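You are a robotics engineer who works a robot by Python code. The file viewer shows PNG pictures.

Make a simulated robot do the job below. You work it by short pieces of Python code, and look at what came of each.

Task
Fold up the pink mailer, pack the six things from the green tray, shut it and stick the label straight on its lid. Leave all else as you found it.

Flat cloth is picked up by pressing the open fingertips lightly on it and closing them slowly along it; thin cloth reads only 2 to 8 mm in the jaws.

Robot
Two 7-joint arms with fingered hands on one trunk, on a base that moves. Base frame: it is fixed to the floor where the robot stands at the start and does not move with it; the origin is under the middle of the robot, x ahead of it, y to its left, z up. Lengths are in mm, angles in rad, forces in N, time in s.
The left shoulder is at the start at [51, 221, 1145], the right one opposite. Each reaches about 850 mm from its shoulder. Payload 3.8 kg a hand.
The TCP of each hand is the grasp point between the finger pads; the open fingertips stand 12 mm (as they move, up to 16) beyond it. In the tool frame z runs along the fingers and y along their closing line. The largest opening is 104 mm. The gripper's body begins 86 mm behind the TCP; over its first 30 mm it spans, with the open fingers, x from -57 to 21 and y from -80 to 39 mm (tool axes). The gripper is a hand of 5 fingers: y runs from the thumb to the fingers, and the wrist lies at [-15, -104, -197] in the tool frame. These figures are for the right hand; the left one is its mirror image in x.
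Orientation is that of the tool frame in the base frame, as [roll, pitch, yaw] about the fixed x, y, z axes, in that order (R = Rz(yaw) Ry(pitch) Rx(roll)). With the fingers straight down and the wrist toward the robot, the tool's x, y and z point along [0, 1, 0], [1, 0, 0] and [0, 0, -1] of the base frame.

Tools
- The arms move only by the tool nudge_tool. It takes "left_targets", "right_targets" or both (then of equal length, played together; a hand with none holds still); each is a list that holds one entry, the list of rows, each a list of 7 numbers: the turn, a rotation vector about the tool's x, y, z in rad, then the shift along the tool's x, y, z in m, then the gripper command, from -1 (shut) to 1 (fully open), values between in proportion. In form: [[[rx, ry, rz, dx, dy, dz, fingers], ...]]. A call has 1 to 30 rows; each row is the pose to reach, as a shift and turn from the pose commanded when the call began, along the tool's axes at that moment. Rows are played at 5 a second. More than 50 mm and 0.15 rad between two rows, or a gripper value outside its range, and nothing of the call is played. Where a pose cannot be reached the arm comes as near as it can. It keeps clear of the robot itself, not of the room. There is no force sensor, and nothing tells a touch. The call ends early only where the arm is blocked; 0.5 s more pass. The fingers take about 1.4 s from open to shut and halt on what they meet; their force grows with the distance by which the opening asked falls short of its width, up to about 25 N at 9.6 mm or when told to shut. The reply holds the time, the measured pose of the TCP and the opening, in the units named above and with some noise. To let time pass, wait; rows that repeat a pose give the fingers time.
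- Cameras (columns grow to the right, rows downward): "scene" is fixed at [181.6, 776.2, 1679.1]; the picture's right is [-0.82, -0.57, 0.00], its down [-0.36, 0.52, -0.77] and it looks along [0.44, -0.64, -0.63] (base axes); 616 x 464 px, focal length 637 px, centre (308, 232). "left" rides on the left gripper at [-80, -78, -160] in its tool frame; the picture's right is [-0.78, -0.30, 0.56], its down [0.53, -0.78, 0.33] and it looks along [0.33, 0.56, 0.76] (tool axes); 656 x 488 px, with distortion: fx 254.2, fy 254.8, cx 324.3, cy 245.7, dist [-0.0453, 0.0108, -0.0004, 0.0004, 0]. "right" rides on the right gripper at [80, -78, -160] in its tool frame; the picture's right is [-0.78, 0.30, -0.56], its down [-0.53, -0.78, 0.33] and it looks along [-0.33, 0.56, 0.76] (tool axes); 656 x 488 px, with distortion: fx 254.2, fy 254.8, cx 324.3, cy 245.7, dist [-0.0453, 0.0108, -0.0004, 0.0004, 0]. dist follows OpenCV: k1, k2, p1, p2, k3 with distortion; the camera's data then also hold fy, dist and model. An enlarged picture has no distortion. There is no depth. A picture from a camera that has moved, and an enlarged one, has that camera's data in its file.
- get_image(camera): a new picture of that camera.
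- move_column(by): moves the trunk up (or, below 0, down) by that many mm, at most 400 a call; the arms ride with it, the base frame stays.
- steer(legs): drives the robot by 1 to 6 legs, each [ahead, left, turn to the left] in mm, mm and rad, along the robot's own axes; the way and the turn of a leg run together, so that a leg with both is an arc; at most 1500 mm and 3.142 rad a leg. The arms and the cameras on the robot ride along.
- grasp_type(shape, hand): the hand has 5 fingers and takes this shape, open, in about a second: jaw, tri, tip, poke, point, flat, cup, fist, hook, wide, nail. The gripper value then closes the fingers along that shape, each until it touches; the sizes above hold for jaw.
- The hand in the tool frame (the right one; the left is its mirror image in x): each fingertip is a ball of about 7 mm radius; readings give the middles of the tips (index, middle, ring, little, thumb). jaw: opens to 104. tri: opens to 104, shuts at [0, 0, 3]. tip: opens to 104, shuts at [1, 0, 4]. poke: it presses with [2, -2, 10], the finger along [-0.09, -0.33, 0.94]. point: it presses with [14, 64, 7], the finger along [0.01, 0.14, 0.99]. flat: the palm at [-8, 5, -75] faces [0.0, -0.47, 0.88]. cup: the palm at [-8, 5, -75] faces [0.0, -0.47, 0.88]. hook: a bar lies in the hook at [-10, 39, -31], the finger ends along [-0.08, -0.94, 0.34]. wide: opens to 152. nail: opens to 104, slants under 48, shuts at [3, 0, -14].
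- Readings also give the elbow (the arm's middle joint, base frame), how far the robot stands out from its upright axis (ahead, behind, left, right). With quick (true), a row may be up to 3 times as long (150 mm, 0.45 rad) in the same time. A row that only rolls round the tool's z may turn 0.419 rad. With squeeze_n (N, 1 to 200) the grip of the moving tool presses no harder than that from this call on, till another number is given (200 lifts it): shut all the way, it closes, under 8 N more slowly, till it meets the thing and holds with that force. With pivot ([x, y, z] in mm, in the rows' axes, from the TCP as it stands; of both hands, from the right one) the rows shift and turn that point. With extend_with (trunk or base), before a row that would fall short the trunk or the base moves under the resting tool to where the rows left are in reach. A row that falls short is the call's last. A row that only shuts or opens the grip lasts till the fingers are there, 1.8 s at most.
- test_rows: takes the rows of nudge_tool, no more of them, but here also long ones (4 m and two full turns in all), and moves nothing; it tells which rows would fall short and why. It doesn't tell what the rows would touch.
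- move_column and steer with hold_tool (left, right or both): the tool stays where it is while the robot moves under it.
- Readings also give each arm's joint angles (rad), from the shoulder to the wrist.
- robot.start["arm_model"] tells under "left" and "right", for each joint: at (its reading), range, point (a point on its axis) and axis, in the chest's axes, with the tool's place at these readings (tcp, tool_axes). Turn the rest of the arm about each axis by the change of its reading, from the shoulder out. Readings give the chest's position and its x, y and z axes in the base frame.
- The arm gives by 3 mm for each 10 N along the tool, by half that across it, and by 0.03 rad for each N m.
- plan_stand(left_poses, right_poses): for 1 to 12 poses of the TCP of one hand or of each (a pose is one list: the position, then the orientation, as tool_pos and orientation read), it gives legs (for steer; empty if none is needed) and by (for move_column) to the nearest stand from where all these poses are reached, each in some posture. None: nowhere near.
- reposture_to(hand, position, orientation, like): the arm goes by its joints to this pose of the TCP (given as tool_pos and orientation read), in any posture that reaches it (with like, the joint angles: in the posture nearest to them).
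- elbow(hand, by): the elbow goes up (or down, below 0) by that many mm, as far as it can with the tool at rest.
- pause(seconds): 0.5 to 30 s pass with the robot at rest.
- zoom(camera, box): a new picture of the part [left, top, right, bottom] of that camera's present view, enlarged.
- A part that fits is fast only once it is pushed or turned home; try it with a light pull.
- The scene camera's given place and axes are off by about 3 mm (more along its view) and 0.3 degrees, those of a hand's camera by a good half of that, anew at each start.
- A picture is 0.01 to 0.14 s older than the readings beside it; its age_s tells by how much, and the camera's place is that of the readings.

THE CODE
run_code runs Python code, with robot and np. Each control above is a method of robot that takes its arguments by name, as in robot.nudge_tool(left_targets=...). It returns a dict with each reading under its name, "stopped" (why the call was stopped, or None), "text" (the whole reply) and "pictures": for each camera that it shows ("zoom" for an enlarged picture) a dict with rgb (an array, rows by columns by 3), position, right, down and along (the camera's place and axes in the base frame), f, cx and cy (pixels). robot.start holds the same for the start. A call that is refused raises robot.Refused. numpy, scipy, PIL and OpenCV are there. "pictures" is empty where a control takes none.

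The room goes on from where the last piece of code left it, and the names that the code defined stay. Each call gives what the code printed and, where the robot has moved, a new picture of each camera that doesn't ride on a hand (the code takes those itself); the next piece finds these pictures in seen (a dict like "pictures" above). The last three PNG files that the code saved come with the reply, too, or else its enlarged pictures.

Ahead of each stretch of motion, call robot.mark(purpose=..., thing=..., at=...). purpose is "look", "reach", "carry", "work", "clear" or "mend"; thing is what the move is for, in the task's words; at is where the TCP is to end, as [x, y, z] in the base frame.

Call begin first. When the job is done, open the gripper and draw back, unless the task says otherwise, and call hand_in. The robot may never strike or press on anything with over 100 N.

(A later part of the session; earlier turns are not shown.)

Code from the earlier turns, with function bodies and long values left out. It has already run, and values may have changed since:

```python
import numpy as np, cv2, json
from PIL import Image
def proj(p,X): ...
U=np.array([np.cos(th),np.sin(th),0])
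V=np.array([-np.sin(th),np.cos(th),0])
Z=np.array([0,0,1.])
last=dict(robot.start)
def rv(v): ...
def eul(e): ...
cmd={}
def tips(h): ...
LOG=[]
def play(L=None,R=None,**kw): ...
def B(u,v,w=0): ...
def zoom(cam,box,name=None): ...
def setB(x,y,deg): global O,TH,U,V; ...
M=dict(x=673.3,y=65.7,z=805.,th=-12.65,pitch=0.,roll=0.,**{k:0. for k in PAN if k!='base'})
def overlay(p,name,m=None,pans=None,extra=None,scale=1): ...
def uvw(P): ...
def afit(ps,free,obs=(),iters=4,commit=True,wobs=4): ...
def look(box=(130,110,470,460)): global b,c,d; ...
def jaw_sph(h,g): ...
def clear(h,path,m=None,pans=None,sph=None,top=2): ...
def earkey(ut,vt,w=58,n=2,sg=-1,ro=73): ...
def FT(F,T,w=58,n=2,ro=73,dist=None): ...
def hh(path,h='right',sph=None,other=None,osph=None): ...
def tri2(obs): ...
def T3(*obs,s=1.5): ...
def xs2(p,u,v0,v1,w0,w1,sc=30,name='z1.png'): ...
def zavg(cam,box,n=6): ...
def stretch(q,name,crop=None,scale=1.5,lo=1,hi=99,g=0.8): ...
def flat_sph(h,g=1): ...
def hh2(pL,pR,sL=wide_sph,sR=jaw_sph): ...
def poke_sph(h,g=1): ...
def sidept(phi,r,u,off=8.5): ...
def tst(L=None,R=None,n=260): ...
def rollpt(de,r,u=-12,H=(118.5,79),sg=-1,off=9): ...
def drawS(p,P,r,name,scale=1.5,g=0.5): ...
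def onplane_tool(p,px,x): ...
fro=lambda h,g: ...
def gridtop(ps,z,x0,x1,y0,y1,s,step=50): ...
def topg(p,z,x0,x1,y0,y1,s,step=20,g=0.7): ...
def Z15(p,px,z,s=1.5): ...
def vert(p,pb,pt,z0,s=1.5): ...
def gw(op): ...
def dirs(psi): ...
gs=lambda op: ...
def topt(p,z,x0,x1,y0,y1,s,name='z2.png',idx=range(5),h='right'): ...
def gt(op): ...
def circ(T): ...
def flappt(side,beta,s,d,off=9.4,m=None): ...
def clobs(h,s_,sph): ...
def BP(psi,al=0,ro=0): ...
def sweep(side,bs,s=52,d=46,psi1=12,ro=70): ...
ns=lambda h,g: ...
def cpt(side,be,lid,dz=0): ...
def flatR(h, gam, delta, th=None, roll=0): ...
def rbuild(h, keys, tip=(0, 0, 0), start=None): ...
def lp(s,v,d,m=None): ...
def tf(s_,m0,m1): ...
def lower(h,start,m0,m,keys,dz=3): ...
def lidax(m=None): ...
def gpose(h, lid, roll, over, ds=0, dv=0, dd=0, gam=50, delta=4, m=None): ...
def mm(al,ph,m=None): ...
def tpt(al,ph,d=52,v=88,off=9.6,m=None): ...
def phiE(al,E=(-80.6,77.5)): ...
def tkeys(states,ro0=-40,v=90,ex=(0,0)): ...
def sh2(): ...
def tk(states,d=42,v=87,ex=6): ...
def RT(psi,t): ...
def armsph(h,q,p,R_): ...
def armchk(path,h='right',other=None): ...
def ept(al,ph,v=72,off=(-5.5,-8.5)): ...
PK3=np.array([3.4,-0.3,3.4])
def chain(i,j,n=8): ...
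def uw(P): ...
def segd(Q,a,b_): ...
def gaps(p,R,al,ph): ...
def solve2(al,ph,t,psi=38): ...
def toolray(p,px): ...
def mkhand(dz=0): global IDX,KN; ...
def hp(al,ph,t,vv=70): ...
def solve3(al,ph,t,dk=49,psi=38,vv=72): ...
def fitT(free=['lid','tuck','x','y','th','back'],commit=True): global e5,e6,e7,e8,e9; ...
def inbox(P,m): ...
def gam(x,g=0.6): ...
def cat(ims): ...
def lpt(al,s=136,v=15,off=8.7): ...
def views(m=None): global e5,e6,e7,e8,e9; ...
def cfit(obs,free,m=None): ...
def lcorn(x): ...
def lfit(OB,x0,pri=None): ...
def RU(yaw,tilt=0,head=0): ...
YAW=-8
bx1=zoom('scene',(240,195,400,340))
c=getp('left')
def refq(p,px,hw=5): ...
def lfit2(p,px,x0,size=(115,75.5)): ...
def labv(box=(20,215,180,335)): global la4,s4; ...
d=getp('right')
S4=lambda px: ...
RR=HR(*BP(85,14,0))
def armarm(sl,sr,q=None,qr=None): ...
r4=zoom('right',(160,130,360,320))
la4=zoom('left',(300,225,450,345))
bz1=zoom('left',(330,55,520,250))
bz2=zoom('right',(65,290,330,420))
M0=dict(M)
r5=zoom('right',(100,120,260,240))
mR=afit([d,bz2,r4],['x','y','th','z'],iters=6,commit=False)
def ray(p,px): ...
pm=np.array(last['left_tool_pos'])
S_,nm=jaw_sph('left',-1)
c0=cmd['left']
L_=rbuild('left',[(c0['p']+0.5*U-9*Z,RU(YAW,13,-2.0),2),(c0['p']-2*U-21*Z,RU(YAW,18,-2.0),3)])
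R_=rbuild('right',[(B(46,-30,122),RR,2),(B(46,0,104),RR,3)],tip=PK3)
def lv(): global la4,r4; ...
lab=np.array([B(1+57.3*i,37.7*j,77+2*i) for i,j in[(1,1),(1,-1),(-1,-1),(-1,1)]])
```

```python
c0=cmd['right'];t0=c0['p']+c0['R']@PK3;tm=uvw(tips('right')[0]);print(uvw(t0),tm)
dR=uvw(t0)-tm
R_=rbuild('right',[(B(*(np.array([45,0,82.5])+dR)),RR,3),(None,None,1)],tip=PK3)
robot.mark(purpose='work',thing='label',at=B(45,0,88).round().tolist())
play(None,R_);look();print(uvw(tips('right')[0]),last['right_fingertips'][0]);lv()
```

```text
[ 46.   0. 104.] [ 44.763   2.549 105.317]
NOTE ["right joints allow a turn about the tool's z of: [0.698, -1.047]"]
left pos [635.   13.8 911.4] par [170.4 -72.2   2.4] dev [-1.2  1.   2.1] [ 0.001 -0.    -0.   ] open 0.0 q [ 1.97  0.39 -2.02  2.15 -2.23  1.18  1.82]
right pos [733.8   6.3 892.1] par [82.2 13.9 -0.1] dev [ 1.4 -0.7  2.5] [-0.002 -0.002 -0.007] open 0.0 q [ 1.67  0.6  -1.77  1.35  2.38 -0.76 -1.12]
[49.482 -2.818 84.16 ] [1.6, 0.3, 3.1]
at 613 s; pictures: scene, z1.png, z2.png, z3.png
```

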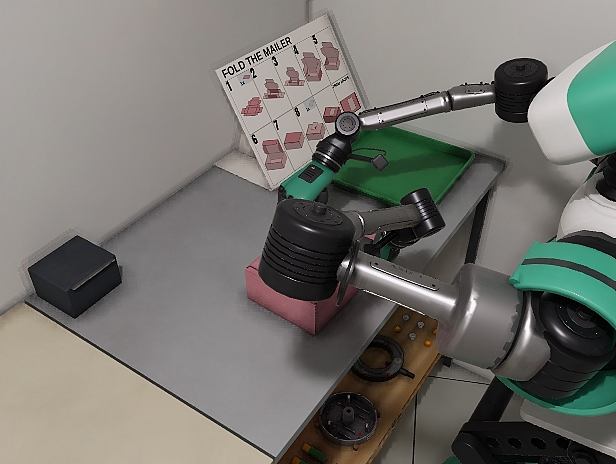

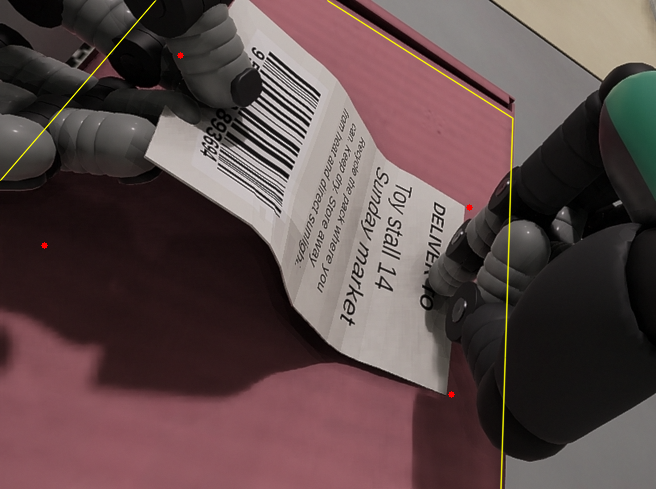

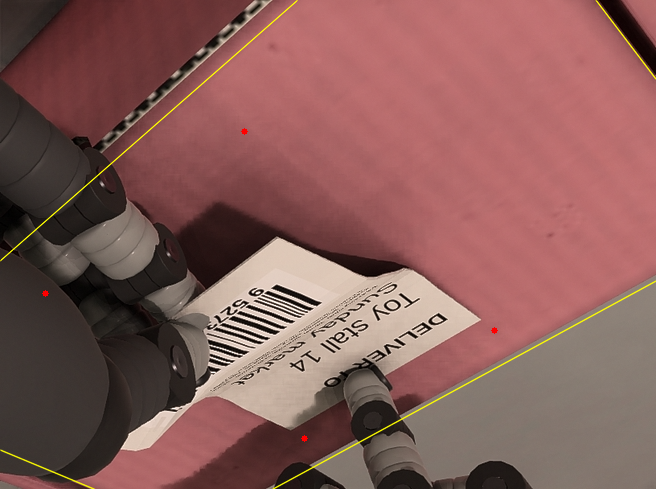

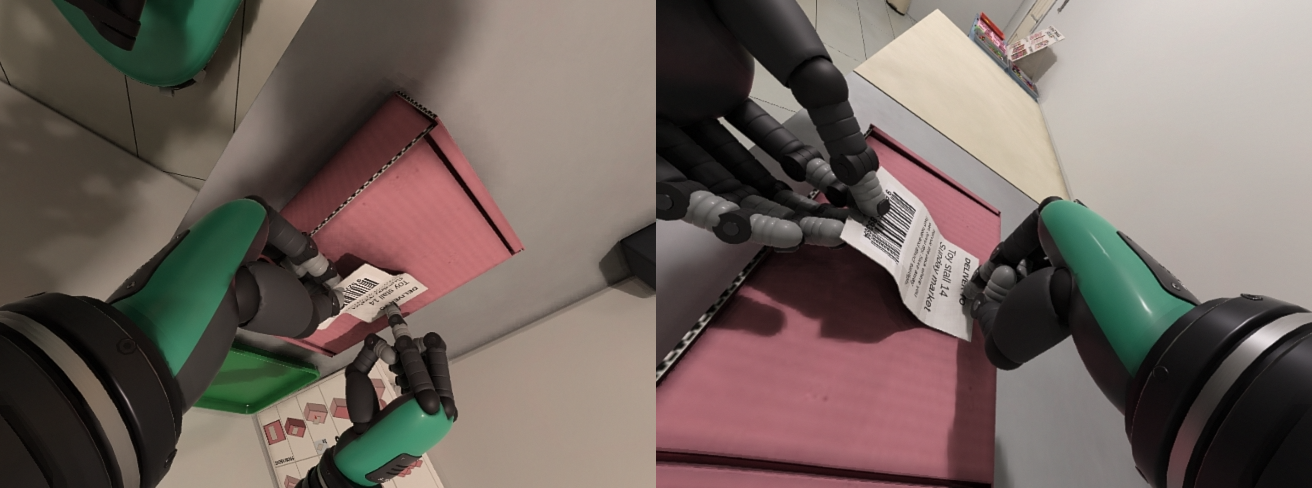

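```python
c0=cmd['left'];p0=c0['p'].copy()
L_=rbuild('left',[(p0+2.5*Z,None,2,gt(12)),(p0+3.5*Z-3*U,None,1,gt(14)),(p0+4*Z-30*U,None,3,gt(14))])
R_=rbuild('right',[(cmd['right']['p']-1.0*Z,None,1),(None,None,5)])
robot.mark(purpose='clear',thing='label',at=L_[-1]['p'].round().tolist())
play(L_,R_);look();print(last['left_fingertips'],uvw(tips('right')[0]));lv()
```

```text
NOTE ["left joints allow a turn about the tool's z of: [1.92, -1.047]", "right joints allow a turn about the tool's z of: [0.698, -1.047]"]
left pos [605.4  15.  912.7] par [170.4 -72.3   2.4] dev [-0.8  1.2 -0.6] [ 0.001 -0.002 -0.   ] open 16.0 q [ 1.97  0.39 -2.01  2.24 -2.25  1.24  1.89]
right pos [733.    7.5 890.7] par [82.2 13.9 -0.1] dev [0.6 0.5 2.1] [-0.002 -0.002 -0.007] open 0.0 q [ 1.67  0.6  -1.77  1.35  2.38 -0.76 -1.12]
[[-5.9, 14.1, 3.5], [11.2, 15.7, 4.4], [28.4, 15.0, 0.6], [41.7, 17.1, -12.7], [-0.2, -15.4, 2.3]] [47.168 -3.245 83.562]
at 615 s; pictures: scene, z1.png, z2.png, z3.png
```

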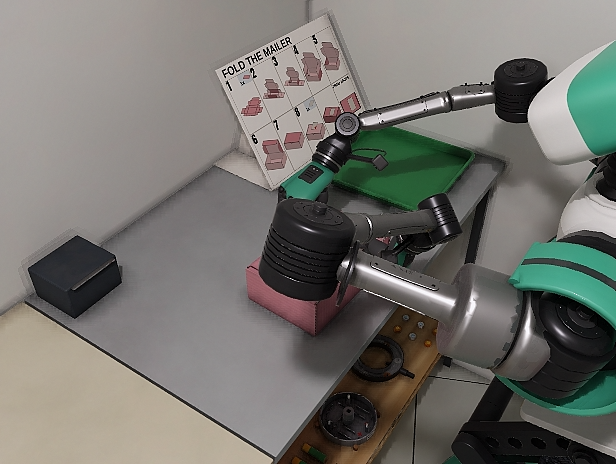

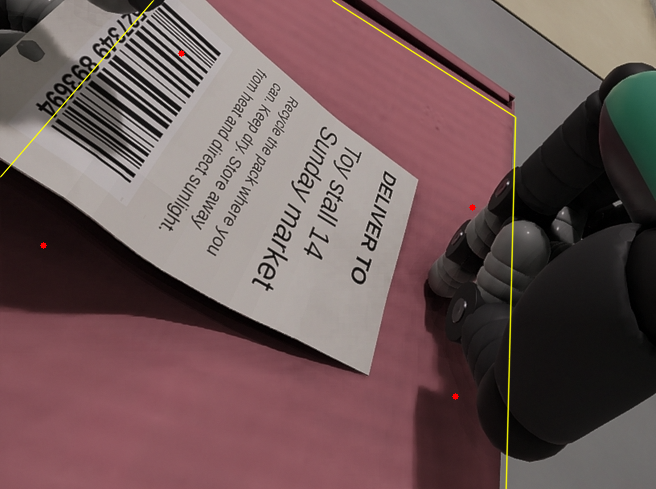

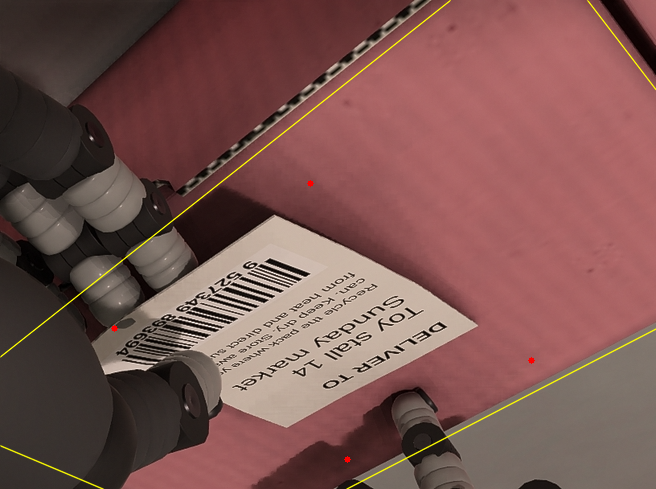

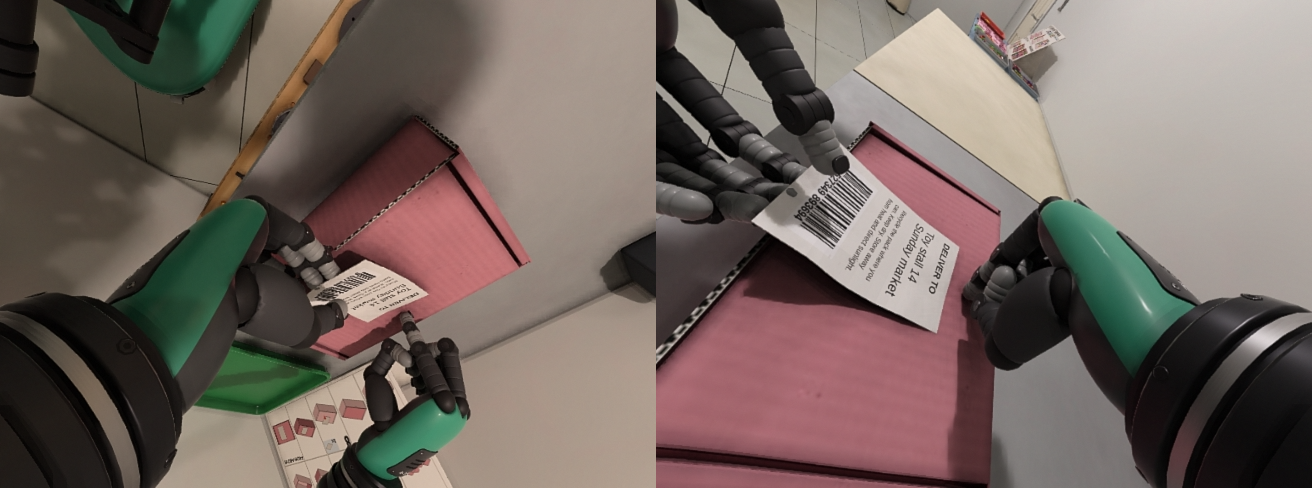

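```python
r5=zoom('right',(70,130,220,245));la5=zoom('left',(285,245,365,325));r6=zoom('right',(80,130,330,345))
Image.fromarray(cat([gam(r5['rgb'],0.8),gam(la5['rgb'],0.8)])).save('z1.png');Image.fromarray(r6['rgb']).save('z2.png')
for n,o in [('TL',[(r4,(417,179)),(la4,(477,325))]),('TR',[(r4,(369,375)),(la4,(287,427))])]:
    X=T3(*o,s=1);print(n,uvw(X).round(1),[(proj(p,X)[0]-q).round(1) for p,q in o],uvw(Z15(r4,o[0][1],805+77.5,s=1)).round(1))
X=T3((r4,(33,50)),(la4,(127,324)),s=1);print('spot',uvw(X),[uvw(t).round(1) for t in tips('left')])
```

```text
TL [31.2 35.5 78. ] [array([-3.8,  1.5]), array([4.4, 3.1])] [32.9 37.7 77.5]
TR [ 29.1 -40.2  75.9] [array([-2.8,  1.2]), array([2.1, 1.4])] [ 29.2 -40.3  77.5]
spot [-77.514 -10.521 101.361] [array([-77.9,   5.8,  93. ]), array([-79.8, -11.3,  91.9]), array([-85.5, -27.8,  94.4]), array([-100.5,  -39. ,   97. ]), array([-70.7,   0.3, 121.6])]
at 615 s; pictures: z1.png, z2.png
```

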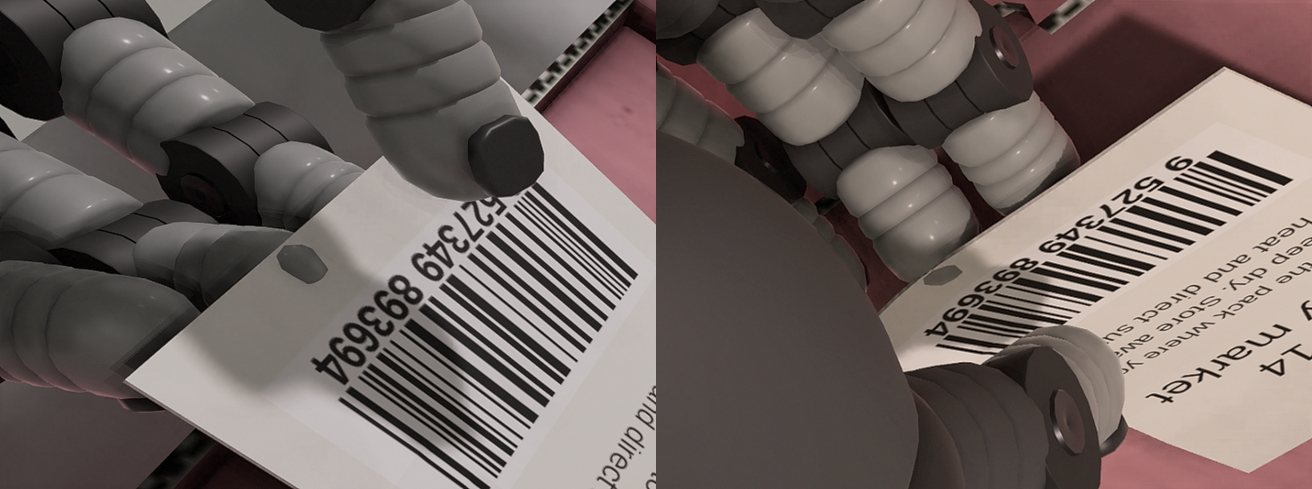

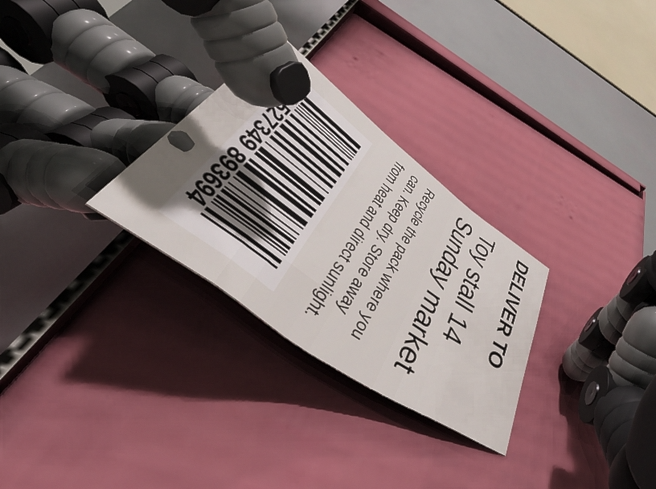

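```python
X=T3((r6,(293,44)),(la4,(274,215)),s=1);print('BL',uvw(X).round(1))
for w in (98,101,104): print('BR',uvw(Z15(r6,(86,203),805+w,s=1)).round(1),'BL',uvw(Z15(la4,(274,215),805+w,s=1)).round(1))
print('right edge',[uvw(Z15(r6,q,805+77.5,s=1)).round(1) for q in[(503,455),(440,424)]],'L cam far',[uvw(Z15(la4,q,805+77.5,s=1)).round(1) for q in[(477,325),(287,427)]])
print('lid rear edge R',[uvw(Z15(d,q,805+78,s=1)).round(1) for q in[(344,214),(338,480)]])
print('lid rear edge L',[uvw(Z15(c,q,805+78,s=1)).round(1) for q in[(520,267),(348,359)]])
```

```text
BL [-76.2  38.2 101.9]
BR [-81.9 -32.   98. ] BL [-75.3  35.5  98. ]
BR [-80.9 -33.9 101. ] BL [-78.  37. 101.]
BR [-79.9 -35.7 104. ] BL [-80.6  38.5 104. ]
right edge [array([ 28.5, -40.4,  77.5]), array([  7.6, -38.4,  77.5])] L cam far [array([29.5, 35.1, 77.5]), array([ 25.6, -38.7,  77.5])]
lid rear edge R [array([ 78.2, 118.3,  78. ]), array([  79.7, -105.7,   78. ])]
lid rear edge L [array([ 69. , 111.3,  78. ]), array([  72. , -112.8,   78. ])]
at 615 s; pictures: none, as the robot has not moved
```

```python
c0=cmd['left'];piv=B(-79,2,101);tl=c0['R'].T@(piv-c0['p']);Rn=rv([0,0,np.radians(3)])@c0['R']
L_=rbuild('left',[(piv+2*U,None,1),(piv+27*U-2.5*V-0.5*Z,Rn,5)],tip=tl)
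c1=cmd['right'];t0=c1['p']+c1['R']@PK3
R_=rbuild('right',[(t0+14*Z,None,1),(B(36,0,104),None,5)],tip=PK3)
robot.mark(purpose='mend',thing='label',at=L_[-1]['p'].round().tolist())
play(L_,R_);look();print(last['left_fingertips'],uvw(tips('right')[0]));lv()
```

```text
NOTE ["left joints allow a turn about the tool's z of: [2.094, -1.047]", "right joints allow a turn about the tool's z of: [0.698, -1.396]"]
left pos [630.4  11.1 914.1] par [172.9 -72.1   2.5] dev [-2.9  0.5  1.3] [-0.001  0.002 -0.008] open 15.2 q [ 1.96  0.36 -2.    2.14 -2.21  1.23  1.87]
right pos [721.9   8.9 913.2] par [82.6 13.9 -0.2] dev [-0.4 -0.9  0.8] [-0.002 -0.003  0.   ] open 0.0 q [ 1.72  0.63 -1.76  1.42  2.36 -0.76 -1.05]
[[-5.9, 14.1, 3.5], [11.2, 11.9, 2.8], [28.4, 15.0, 0.6], [41.7, 17.1, -12.7], [-0.2, -15.4, 2.3]] [ 36.371   0.218 106.053]
at 617 s; pictures: scene, z1.png, z2.png, z3.png
```

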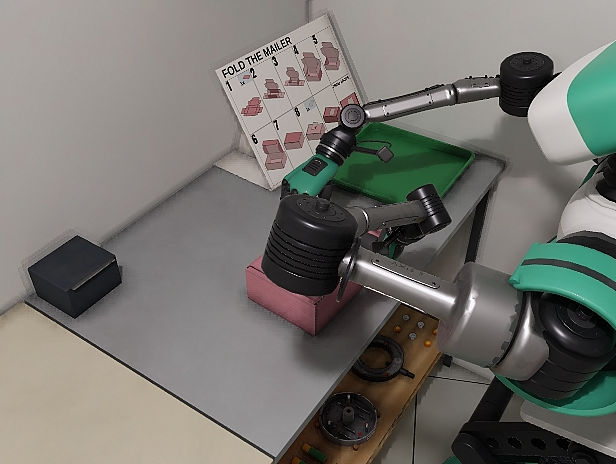

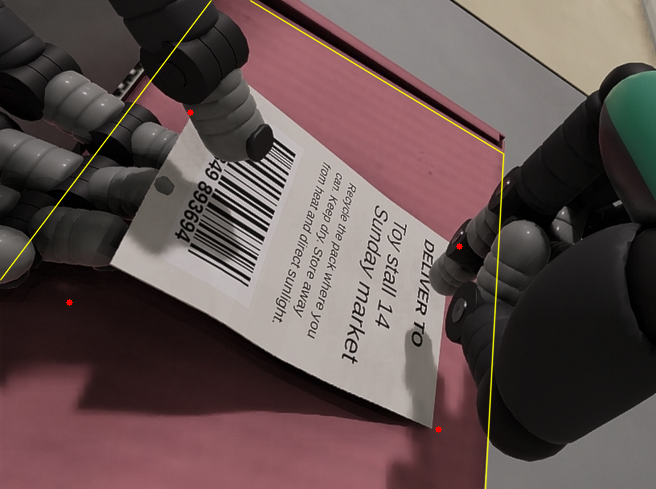

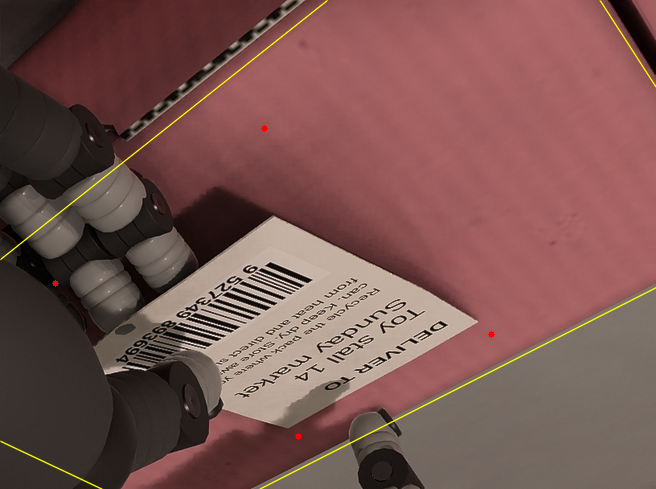

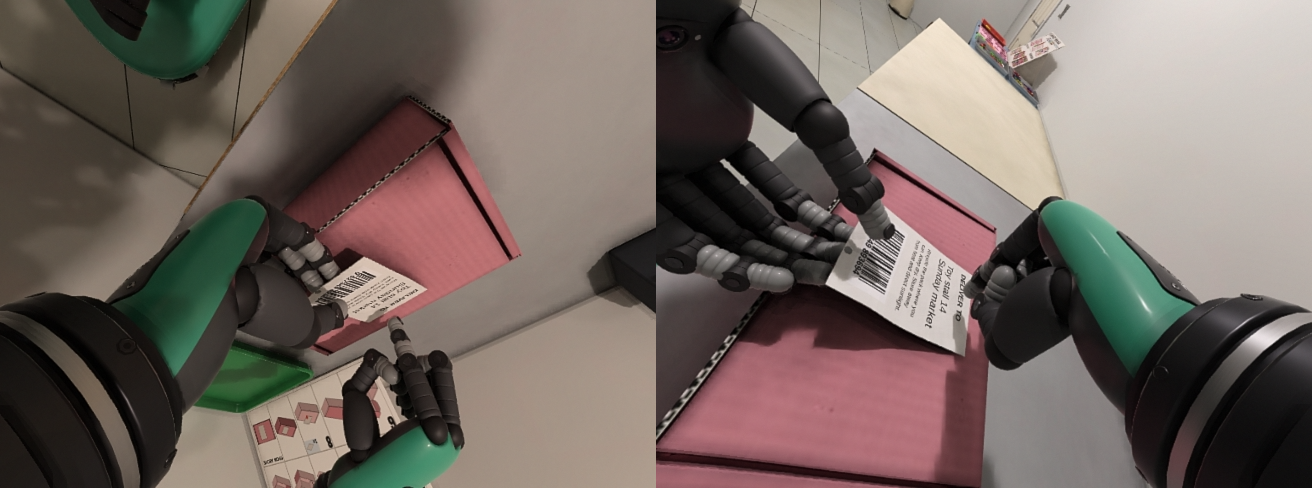

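```python
A,Bq=[uvw(Z15(la4,q,805+77.5,s=1)) for q in[(477,321.5),(287,427)]];print('L far',A.round(1),Bq.round(1),np.degrees(np.arctan2(Bq[0]-A[0],A[1]-Bq[1])).round(1))
A,Bq=[uvw(Z15(la4,q,805+78,s=1)) for q in[(656,283),(262,489)]];print('L rear?',A.round(1),Bq.round(1))
e=zoom('left',(310,240,530,365));Image.fromarray(e['rgb']).save('z1.png')
e2=zoom('right',(230,220,350,370));Image.fromarray(e2['rgb']).save('z2.png')
X=T3((r4,(432,430)),(la4,(287,427)),s=1);print('TR',uvw(X),uvw(Z15(r4,(432,430),882.5,s=1)),'BR',uvw(Z15(r4,(111,263),805+101,s=1)),'BL',uvw(Z15(la4,(274,215),805+102,s=1)))
```

```text
L far [51.2 37.4 77.5] [ 52.7 -37.9  77.5] 1.1
L rear? [76.5 84.3 78. ] [ 79.5 -70.2  78. ]
TR [ 55.942 -38.705  76.714] [ 56.872 -38.096  77.5  ] BR [-52.26  -36.758 101.   ] BL [-55.674  33.528 102.   ]
at 617 s; pictures: z1.png, z2.png
```

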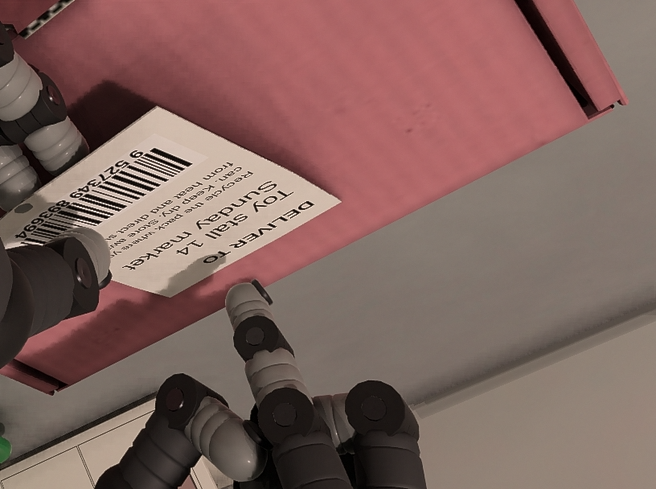

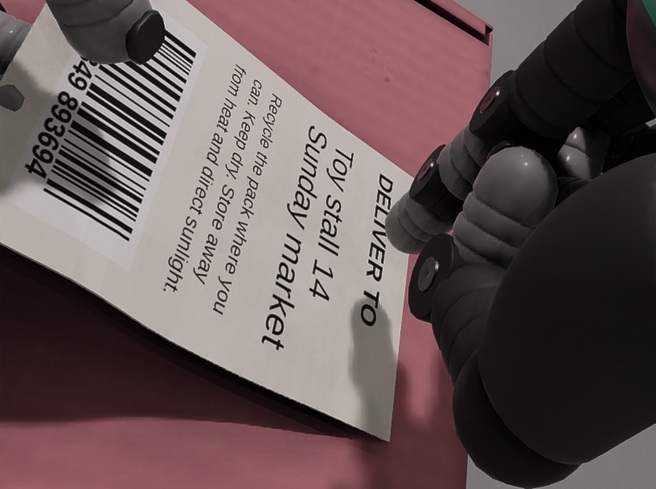

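```python
A,Bq=[uvw(Z15(e,q,805+78,s=1)) for q in[(588,120),(62,389)]];print('rear',A.round(1),Bq.round(1),np.degrees(np.arctan2(Bq[0]-A[0],A[1]-Bq[1])).round(1))
A,Bq=[uvw(Z15(e,q,805+77.5,s=1)) for q in[(342,201),(170,297)]];print('label',A.round(1),Bq.round(1),np.degrees(np.arctan2(Bq[0]-A[0],A[1]-Bq[1])).round(1))
R_=rbuild('right',[(B(37,0,83),None,3),(B(37,0,77.5),None,2),(None,None,1)],tip=PK3)
robot.mark(purpose='work',thing='label',at=B(37,0,87).round().tolist())
play(None,R_);look();print(last['right_fingertips'][0],uvw(tips('right')[0]));lv()
```

```text
rear [ 75.2 112.8  78. ] [  75.  -115.3   78. ] -0.0
label [51.5 37.8 77.5] [ 53.3 -38.1  77.5] 1.3
NOTE ["right joints allow a turn about the tool's z of: [0.698, -1.222]"]
left pos [630.2  11.1 915.5] par [173.2 -71.9   2.5] dev [-3.1  0.5  2.7] [-0.001  0.004 -0.003] open 14.7 q [ 1.97  0.36 -2.    2.15 -2.2   1.23  1.87]
right pos [723.   11.3 890.1] par [82.7 14.1 -0.2] dev [-0.3  1.5  4.2] [ 0.002 -0.003  0.003] open 0.0 q [ 1.68  0.62 -1.78  1.4   2.38 -0.74 -1.1 ]
[2.2, -1.8, 3.3] [37.734 -0.105 81.454]
at 619 s; pictures: scene, z1.png, z2.png, z3.png
```

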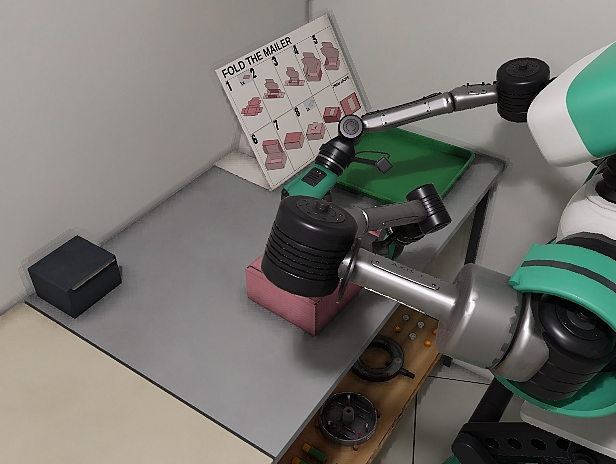

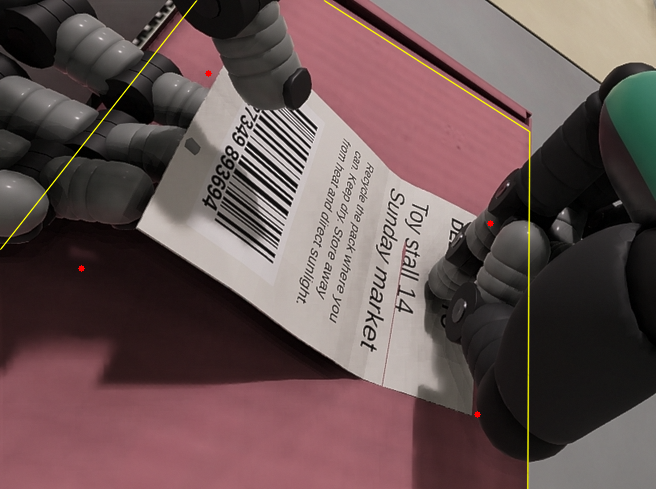

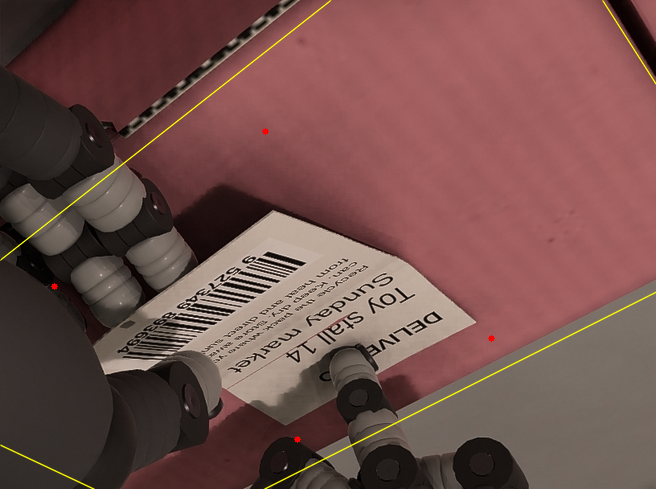

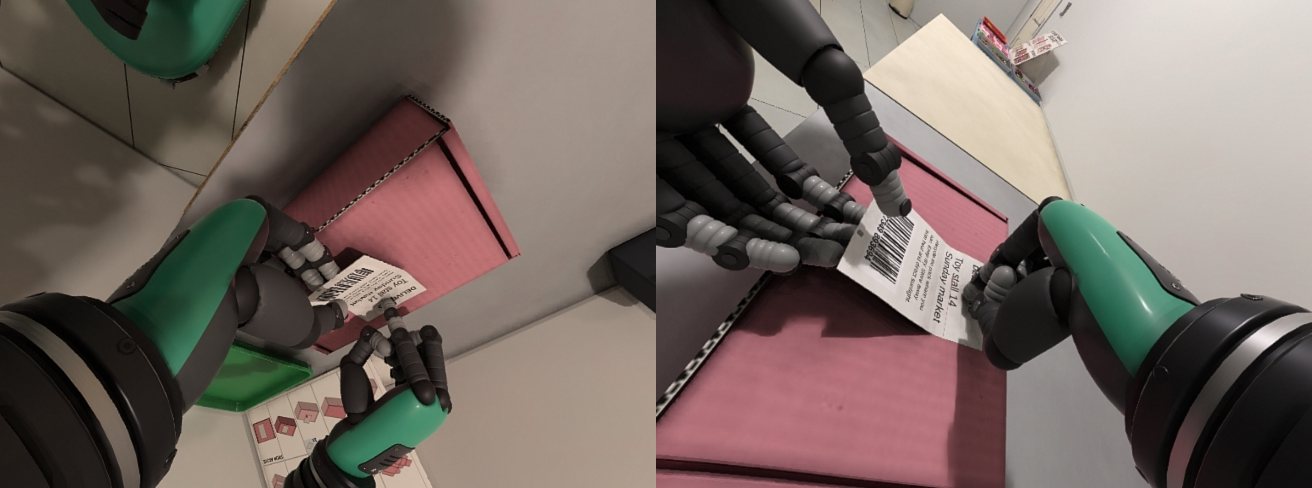

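```python
p0=cmd['left']['p'].copy()
L_=rbuild('left',[(p0-20*U+1*Z,None,4)])
robot.mark(purpose='clear',thing='label',at=L_[-1]['p'].round().tolist())
play(L_,None);look();print(uvw(tips('right')[0]));lv()
```

```text
NOTE ["left joints allow a turn about the tool's z of: [1.92, -1.047]"]
left pos [611.4  12.3 915.4] par [173.2 -72.2   2.5] dev [-1.9  1.1  1.6] [-0.    -0.001 -0.003] open 16.1 q [ 1.98  0.36 -2.    2.21 -2.22  1.26  1.93]
right pos [723.1  10.6 890.4] par [82.7 14.1 -0.2] dev [-0.2  0.8  4.5] [ 0.002 -0.003  0.003] open 0.0 q [ 1.68  0.62 -1.78  1.4   2.38 -0.74 -1.1 ]
[38.577  1.565 83.19 ]
at 620 s; pictures: scene, z1.png, z2.png, z3.png
```

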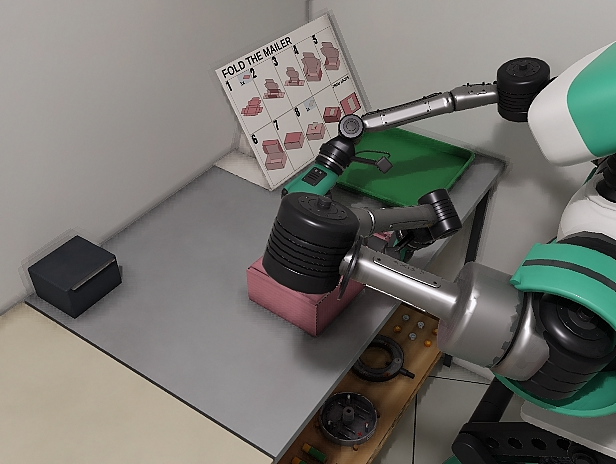

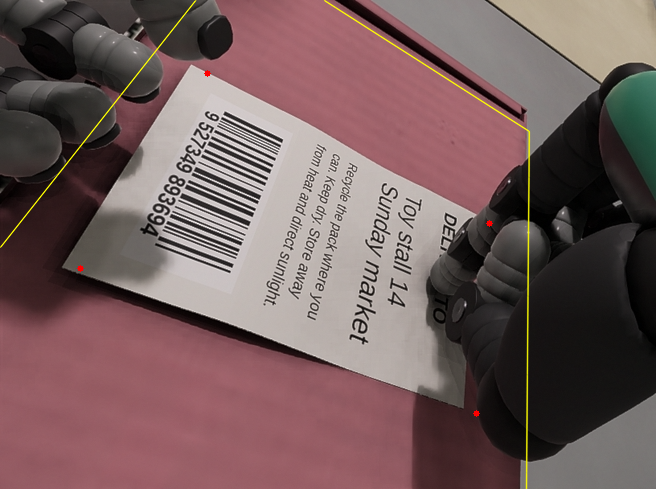

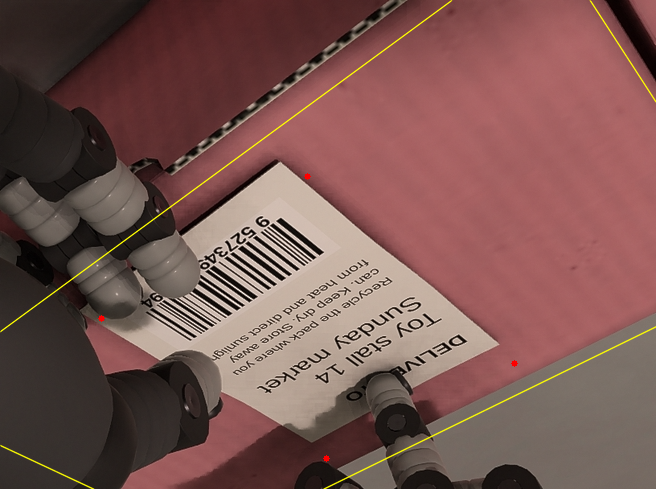

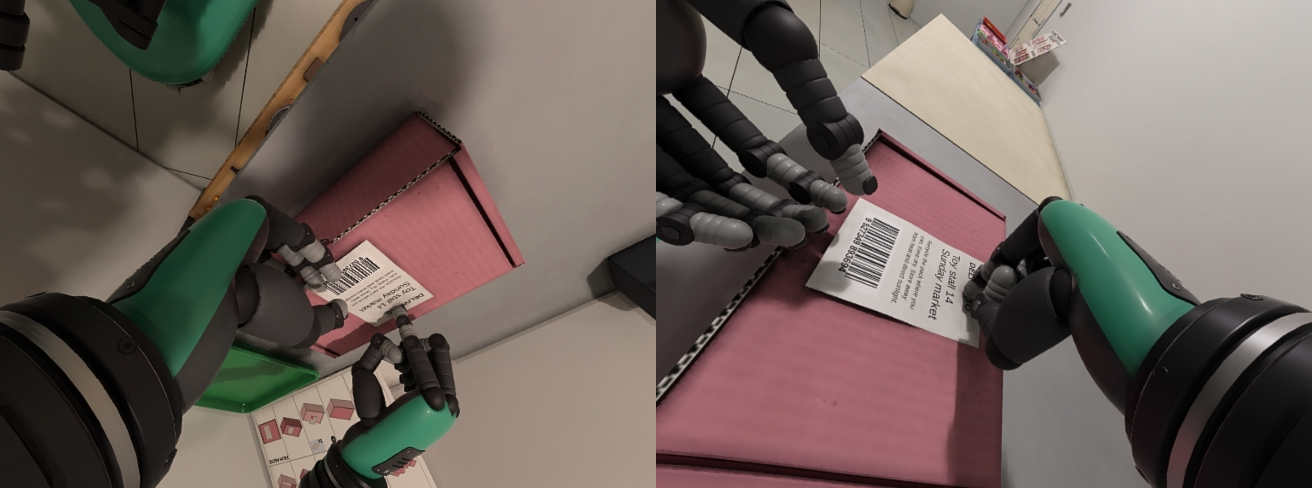

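```python
def wc(u): return 83.3+(u-38)*0.042
R_=rbuild('right',[(B(-12,0,wc(-12)-5.0),None,4)],tip=PK3)
robot.mark(purpose='work',thing='label',at=B(-12,0,85).round().tolist())
play(None,R_);look();print(last['right_fingertips'][0],uvw(tips('right')[0]));lv()
r7=zoom('right',(170,230,400,400));overlay(r7,'z1.png',pans=['lid'],extra=lab)
```

```text
NOTE ["right joints allow a turn about the tool's z of: [0.524, -2.443]"]
left pos [611.7  11.9 914. ] par [173.1 -72.1   2.5] dev [-1.6  0.7  0.2] [ 0.     0.001 -0.005] open 14.8 q [ 1.98  0.36 -2.    2.2  -2.22  1.26  1.93]
right pos [675.8  12.8 888.1] par [82.6 14.2 -0.1] dev [1.5 1.4 3.5] [ 0.004 -0.003  0.   ] open 0.0 q [ 1.73  0.73 -1.85  1.64  2.31 -0.61 -1.  ]
[1.9, 2.3, 4.3] [-8.79   4.015 79.494]
at 621 s; pictures: scene, z2.png, z3.png, z1.png
```

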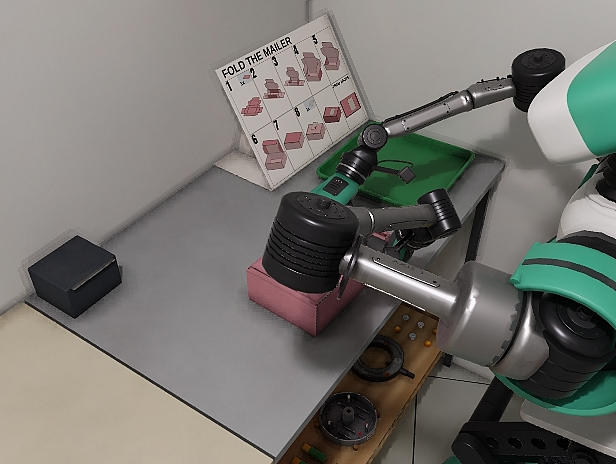

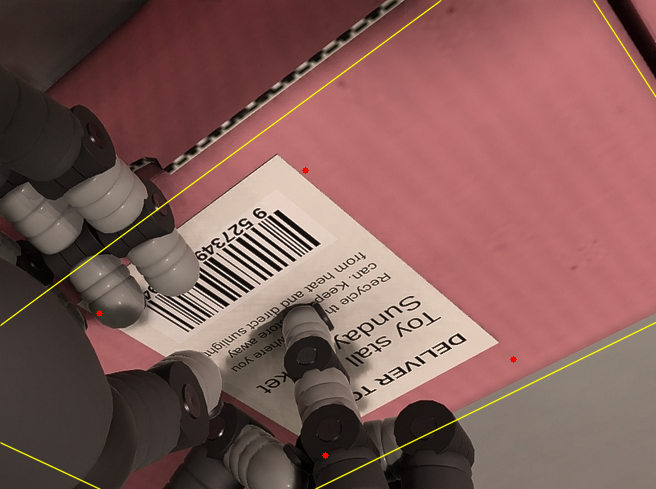

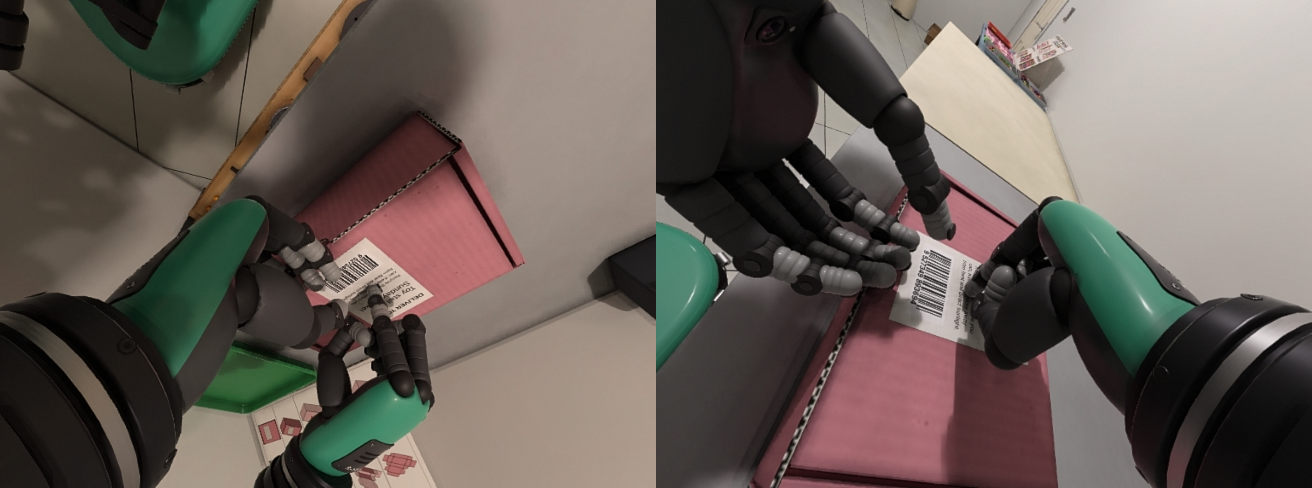

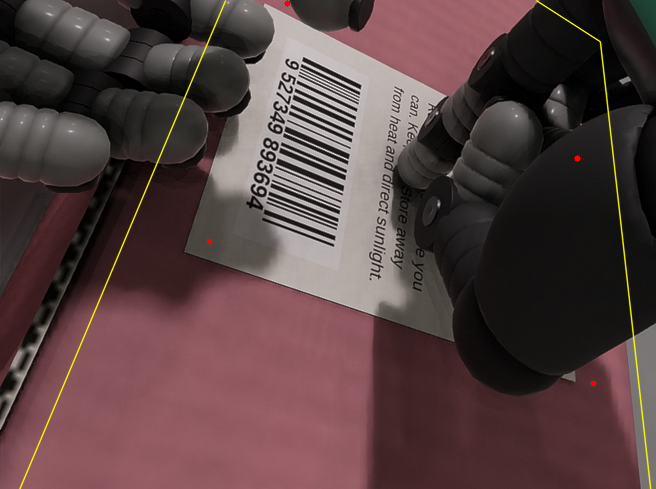

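```python
c0=cmd['left'];p0=c0['p'].copy()
L_=rbuild('left',[(p0+np.array([-6,22,16.]),None,2),(np.array([635,110,952.]),RU(YAW+3,15,0),3,gt(20)),(np.array([700,215,968.]),RU(0,12,0),4,gt(55)),(np.array([745,300,975.]),RU(0,10,0),4,1)])
def S2(u,v,n,dp=5.0): return (B(u,v,wc(u)-dp),None,n)
def lin(h,keys,tip):
    c_=cmd[h];P=c_['p']+c_['R']@tip;out=[]
    for q,_,n in keys:
        for i in range(1,n+1): out.append(dict(p=P+(q-P)*i/n-c_['R']@tip,R=c_['R'],g=c_['g']))
        P=q
    return out
R_=lin('right',[S2(-16,0,2),S2(-53,-2,4),S2(-53,-29,2),S2(46,-29,6),S2(46,27,4),S2(-54,27,6),S2(-54,4,2)],PK3)
L_=L_+[L_[-1]]*(len(R_)-len(L_));print(tst(L_,R_));hh2(L_[:10],R_[:10],jaw_sph,poke_sph)
q=qr=None
for sl,sr in zip(L_[:14:2],R_[:14:2]): q,qr=armarm(sl,sr,q,qr)
clear('left',L_[:13:2],pans=['lid','front','oL'])
```

```text
every row is in reach
0 34 thtip f0prox | 1 34 thtip f0prox | 2 33 thtip f0kn | 3 30 f2tip f0mid | 4 39 f3tip f0prox | 5 53 f3tip f1mid | 6 89 f3dist f1mid | 7 127 f3mid f1mid | 8 152 f3mid f1mid | 9 176 f3mid f1mid | 
0.0 0.0 [ 2.    0.39 -2.    2.24 -2.2   1.26  1.92] [ 1.73  0.73 -1.86  1.65  2.31 -0.61 -1.  ] 63 body cam
0.0 0.0 [ 2.05  0.52 -2.02  2.32 -2.2   1.25  1.87] [ 1.74  0.75 -1.88  1.7   2.29 -0.59 -0.97] 56 hand hand
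0.0 0.0 [ 2.12  0.71 -2.09  2.37 -2.24  1.2   1.77] [ 1.77  0.79 -1.91  1.78  2.26 -0.55 -0.93] 49 hand hand
0.0 0.0 [ 2.16  0.87 -2.15  2.34 -2.26  1.15  1.64] [ 1.77  0.84 -1.92  1.83  2.25 -0.55 -0.94] 86 hand hand
0.0 0.0 [ 2.2   0.99 -2.19  2.27 -2.26  1.08  1.5 ] [ 1.75  0.85 -1.88  1.77  2.29 -0.6  -1.01] 145 hand hand
0.0 0.0 [ 2.22  1.11 -2.23  2.2  -2.25  0.99  1.34] [ 1.71  0.78 -1.83  1.62  2.35 -0.67 -1.08] 192 hand hand
0.0 0.0 [ 2.23  1.18 -2.25  2.12 -2.22  0.91  1.2 ] [ 1.68  0.7  -1.79  1.45  2.39 -0.75 -1.14] 234 hand hand
0 [-75.   5. 117.] [(17, 'front', 'f0tip'), (21, 'lid', 'f0tip')] low 888 f0mid
1 [-72.  40. 133.] [(30, 'front', 'f0dist'), (35, 'lid', 'f0dist')] low 904 f0mid
2 [-51.  96. 147.] [(34, 'front', 'f0mid'), (38, 'oL', 'f0mid')] low 915 f0mid
3 [-21. 151. 156.] [(37, 'oL', 'f2mid'), (39, 'front', 'f3mid')] low 919 f0mid
4 [ 10. 203. 163.] [(48, 'oL', 'f3mid'), (57, 'lid', 'f3mid')] low 918 f0mid
5 [ 34. 249. 167.] [(81, 'oL', 'f3mid'), (92, 'lid', 'f3mid')] low 915 f3mid
6 [ 52. 290. 170.] [(116, 'oL', 'f3mid'), (127, 'lid', 'f3mid')] low 908 f2dist
at 621 s; pictures: scene
```

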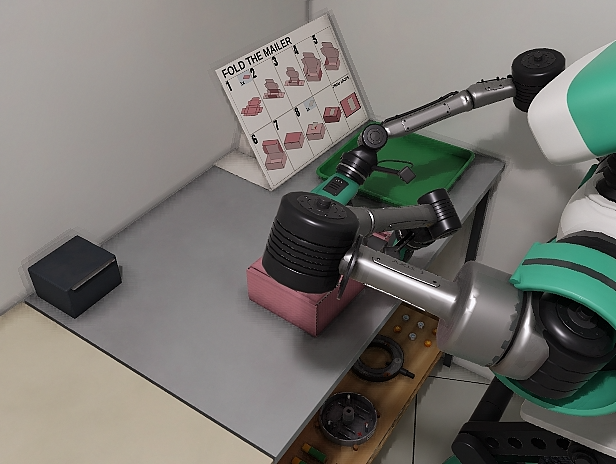

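```python
robot.mark(purpose='work',thing='label',at=B(-54,4,83).round().tolist())
play(L_,R_,);look();print(last['right_fingertips'][0],uvw(tips('right')[0]))
s5=zoom('scene',(240,195,400,340));r7=zoom('right',(230,170,430,370))
Image.fromarray(s5['rgb']).save('z1.png');Image.fromarray(cat([c['rgb'],d['rgb']])).save('z2.png')
```

```text
NOTE ["left joints allow a turn about the tool's z of: [1.571, -1.047]", "right joints allow a turn about the tool's z of: [0.349, -2.618]"]
left pos [741.5 301.7 977.3] par [179.9 -79.7   0.1] dev [-3.5  1.7  2.3] [-0.001  0.005 -0.001] open 95.6 q [ 2.16  1.22 -2.15  2.13 -2.21  0.93  1.15]
right pos [632.9  17.2 885.1] par [82.6 14.2 -0.1] dev [0.4 0.4 2.3] [ 0.004 -0.003  0.   ] open 0.0 q [ 1.8   0.79 -1.94  1.83  2.24 -0.51 -0.9 ]
[1.6, 1.5, 3.4] [-51.611   5.969  77.17 ]
at 627 s; pictures: scene, z1.png, z2.png
```

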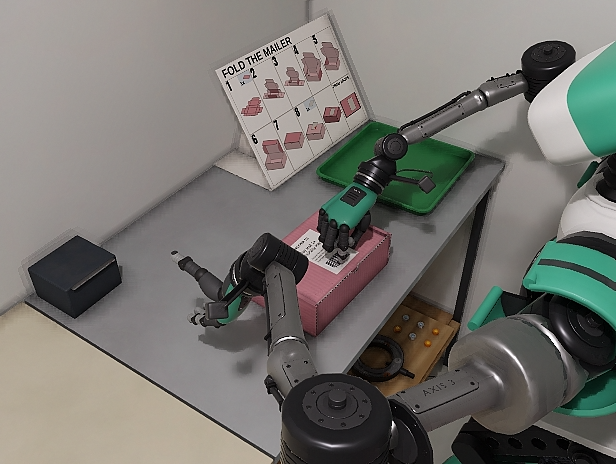

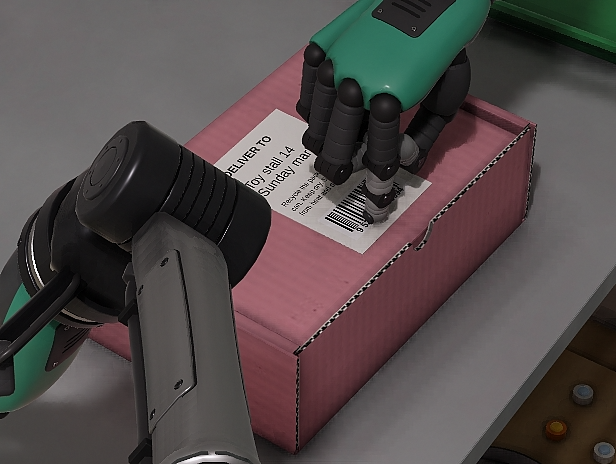

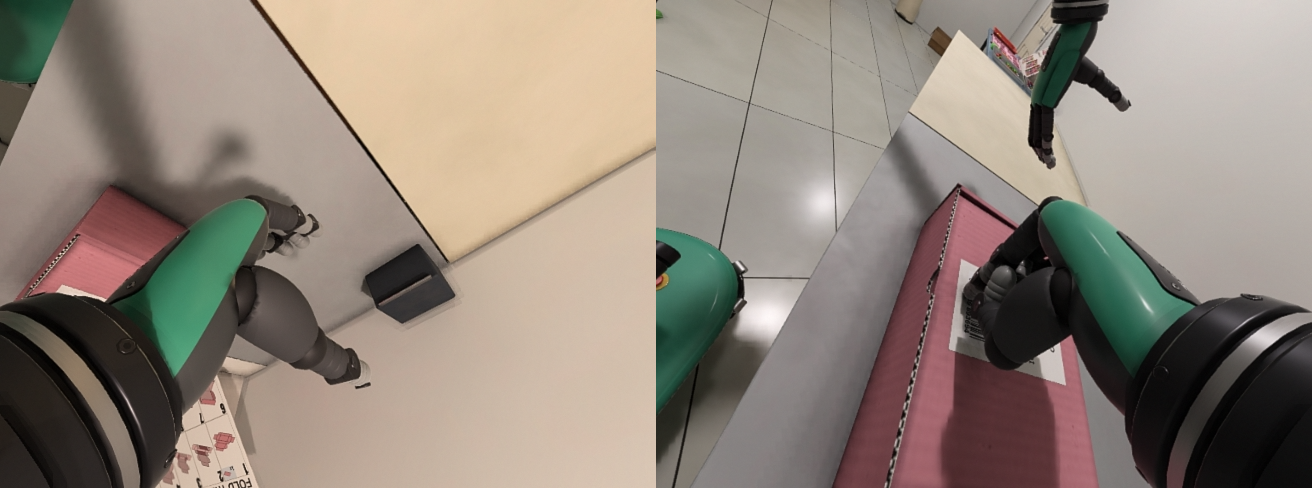

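```python
r7=zoom('right',(275,245,425,400));s6=zoom('scene',(295,222,365,275));r8=zoom('right',(285,250,335,310))
Image.fromarray(gam(r7['rgb'],0.8)).save('z1.png');Image.fromarray(s6['rgb']).save('z2.png');Image.fromarray(gam(r8['rgb'],0.8)).save('z3.png')
for t in LOG[-4:]: print([l for l in t.split('\n') if l.startswith('right_tool_pos')])
```

```text
['right_tool_pos: [723.0, 11.3, 890.1]']
['right_tool_pos: [723.1, 10.6, 890.4]']
['right_tool_pos: [675.8, 12.8, 888.1]']
['right_tool_pos: [632.9, 17.2, 885.1]']
at 630 s; pictures: z1.png, z2.png, z3.png
```

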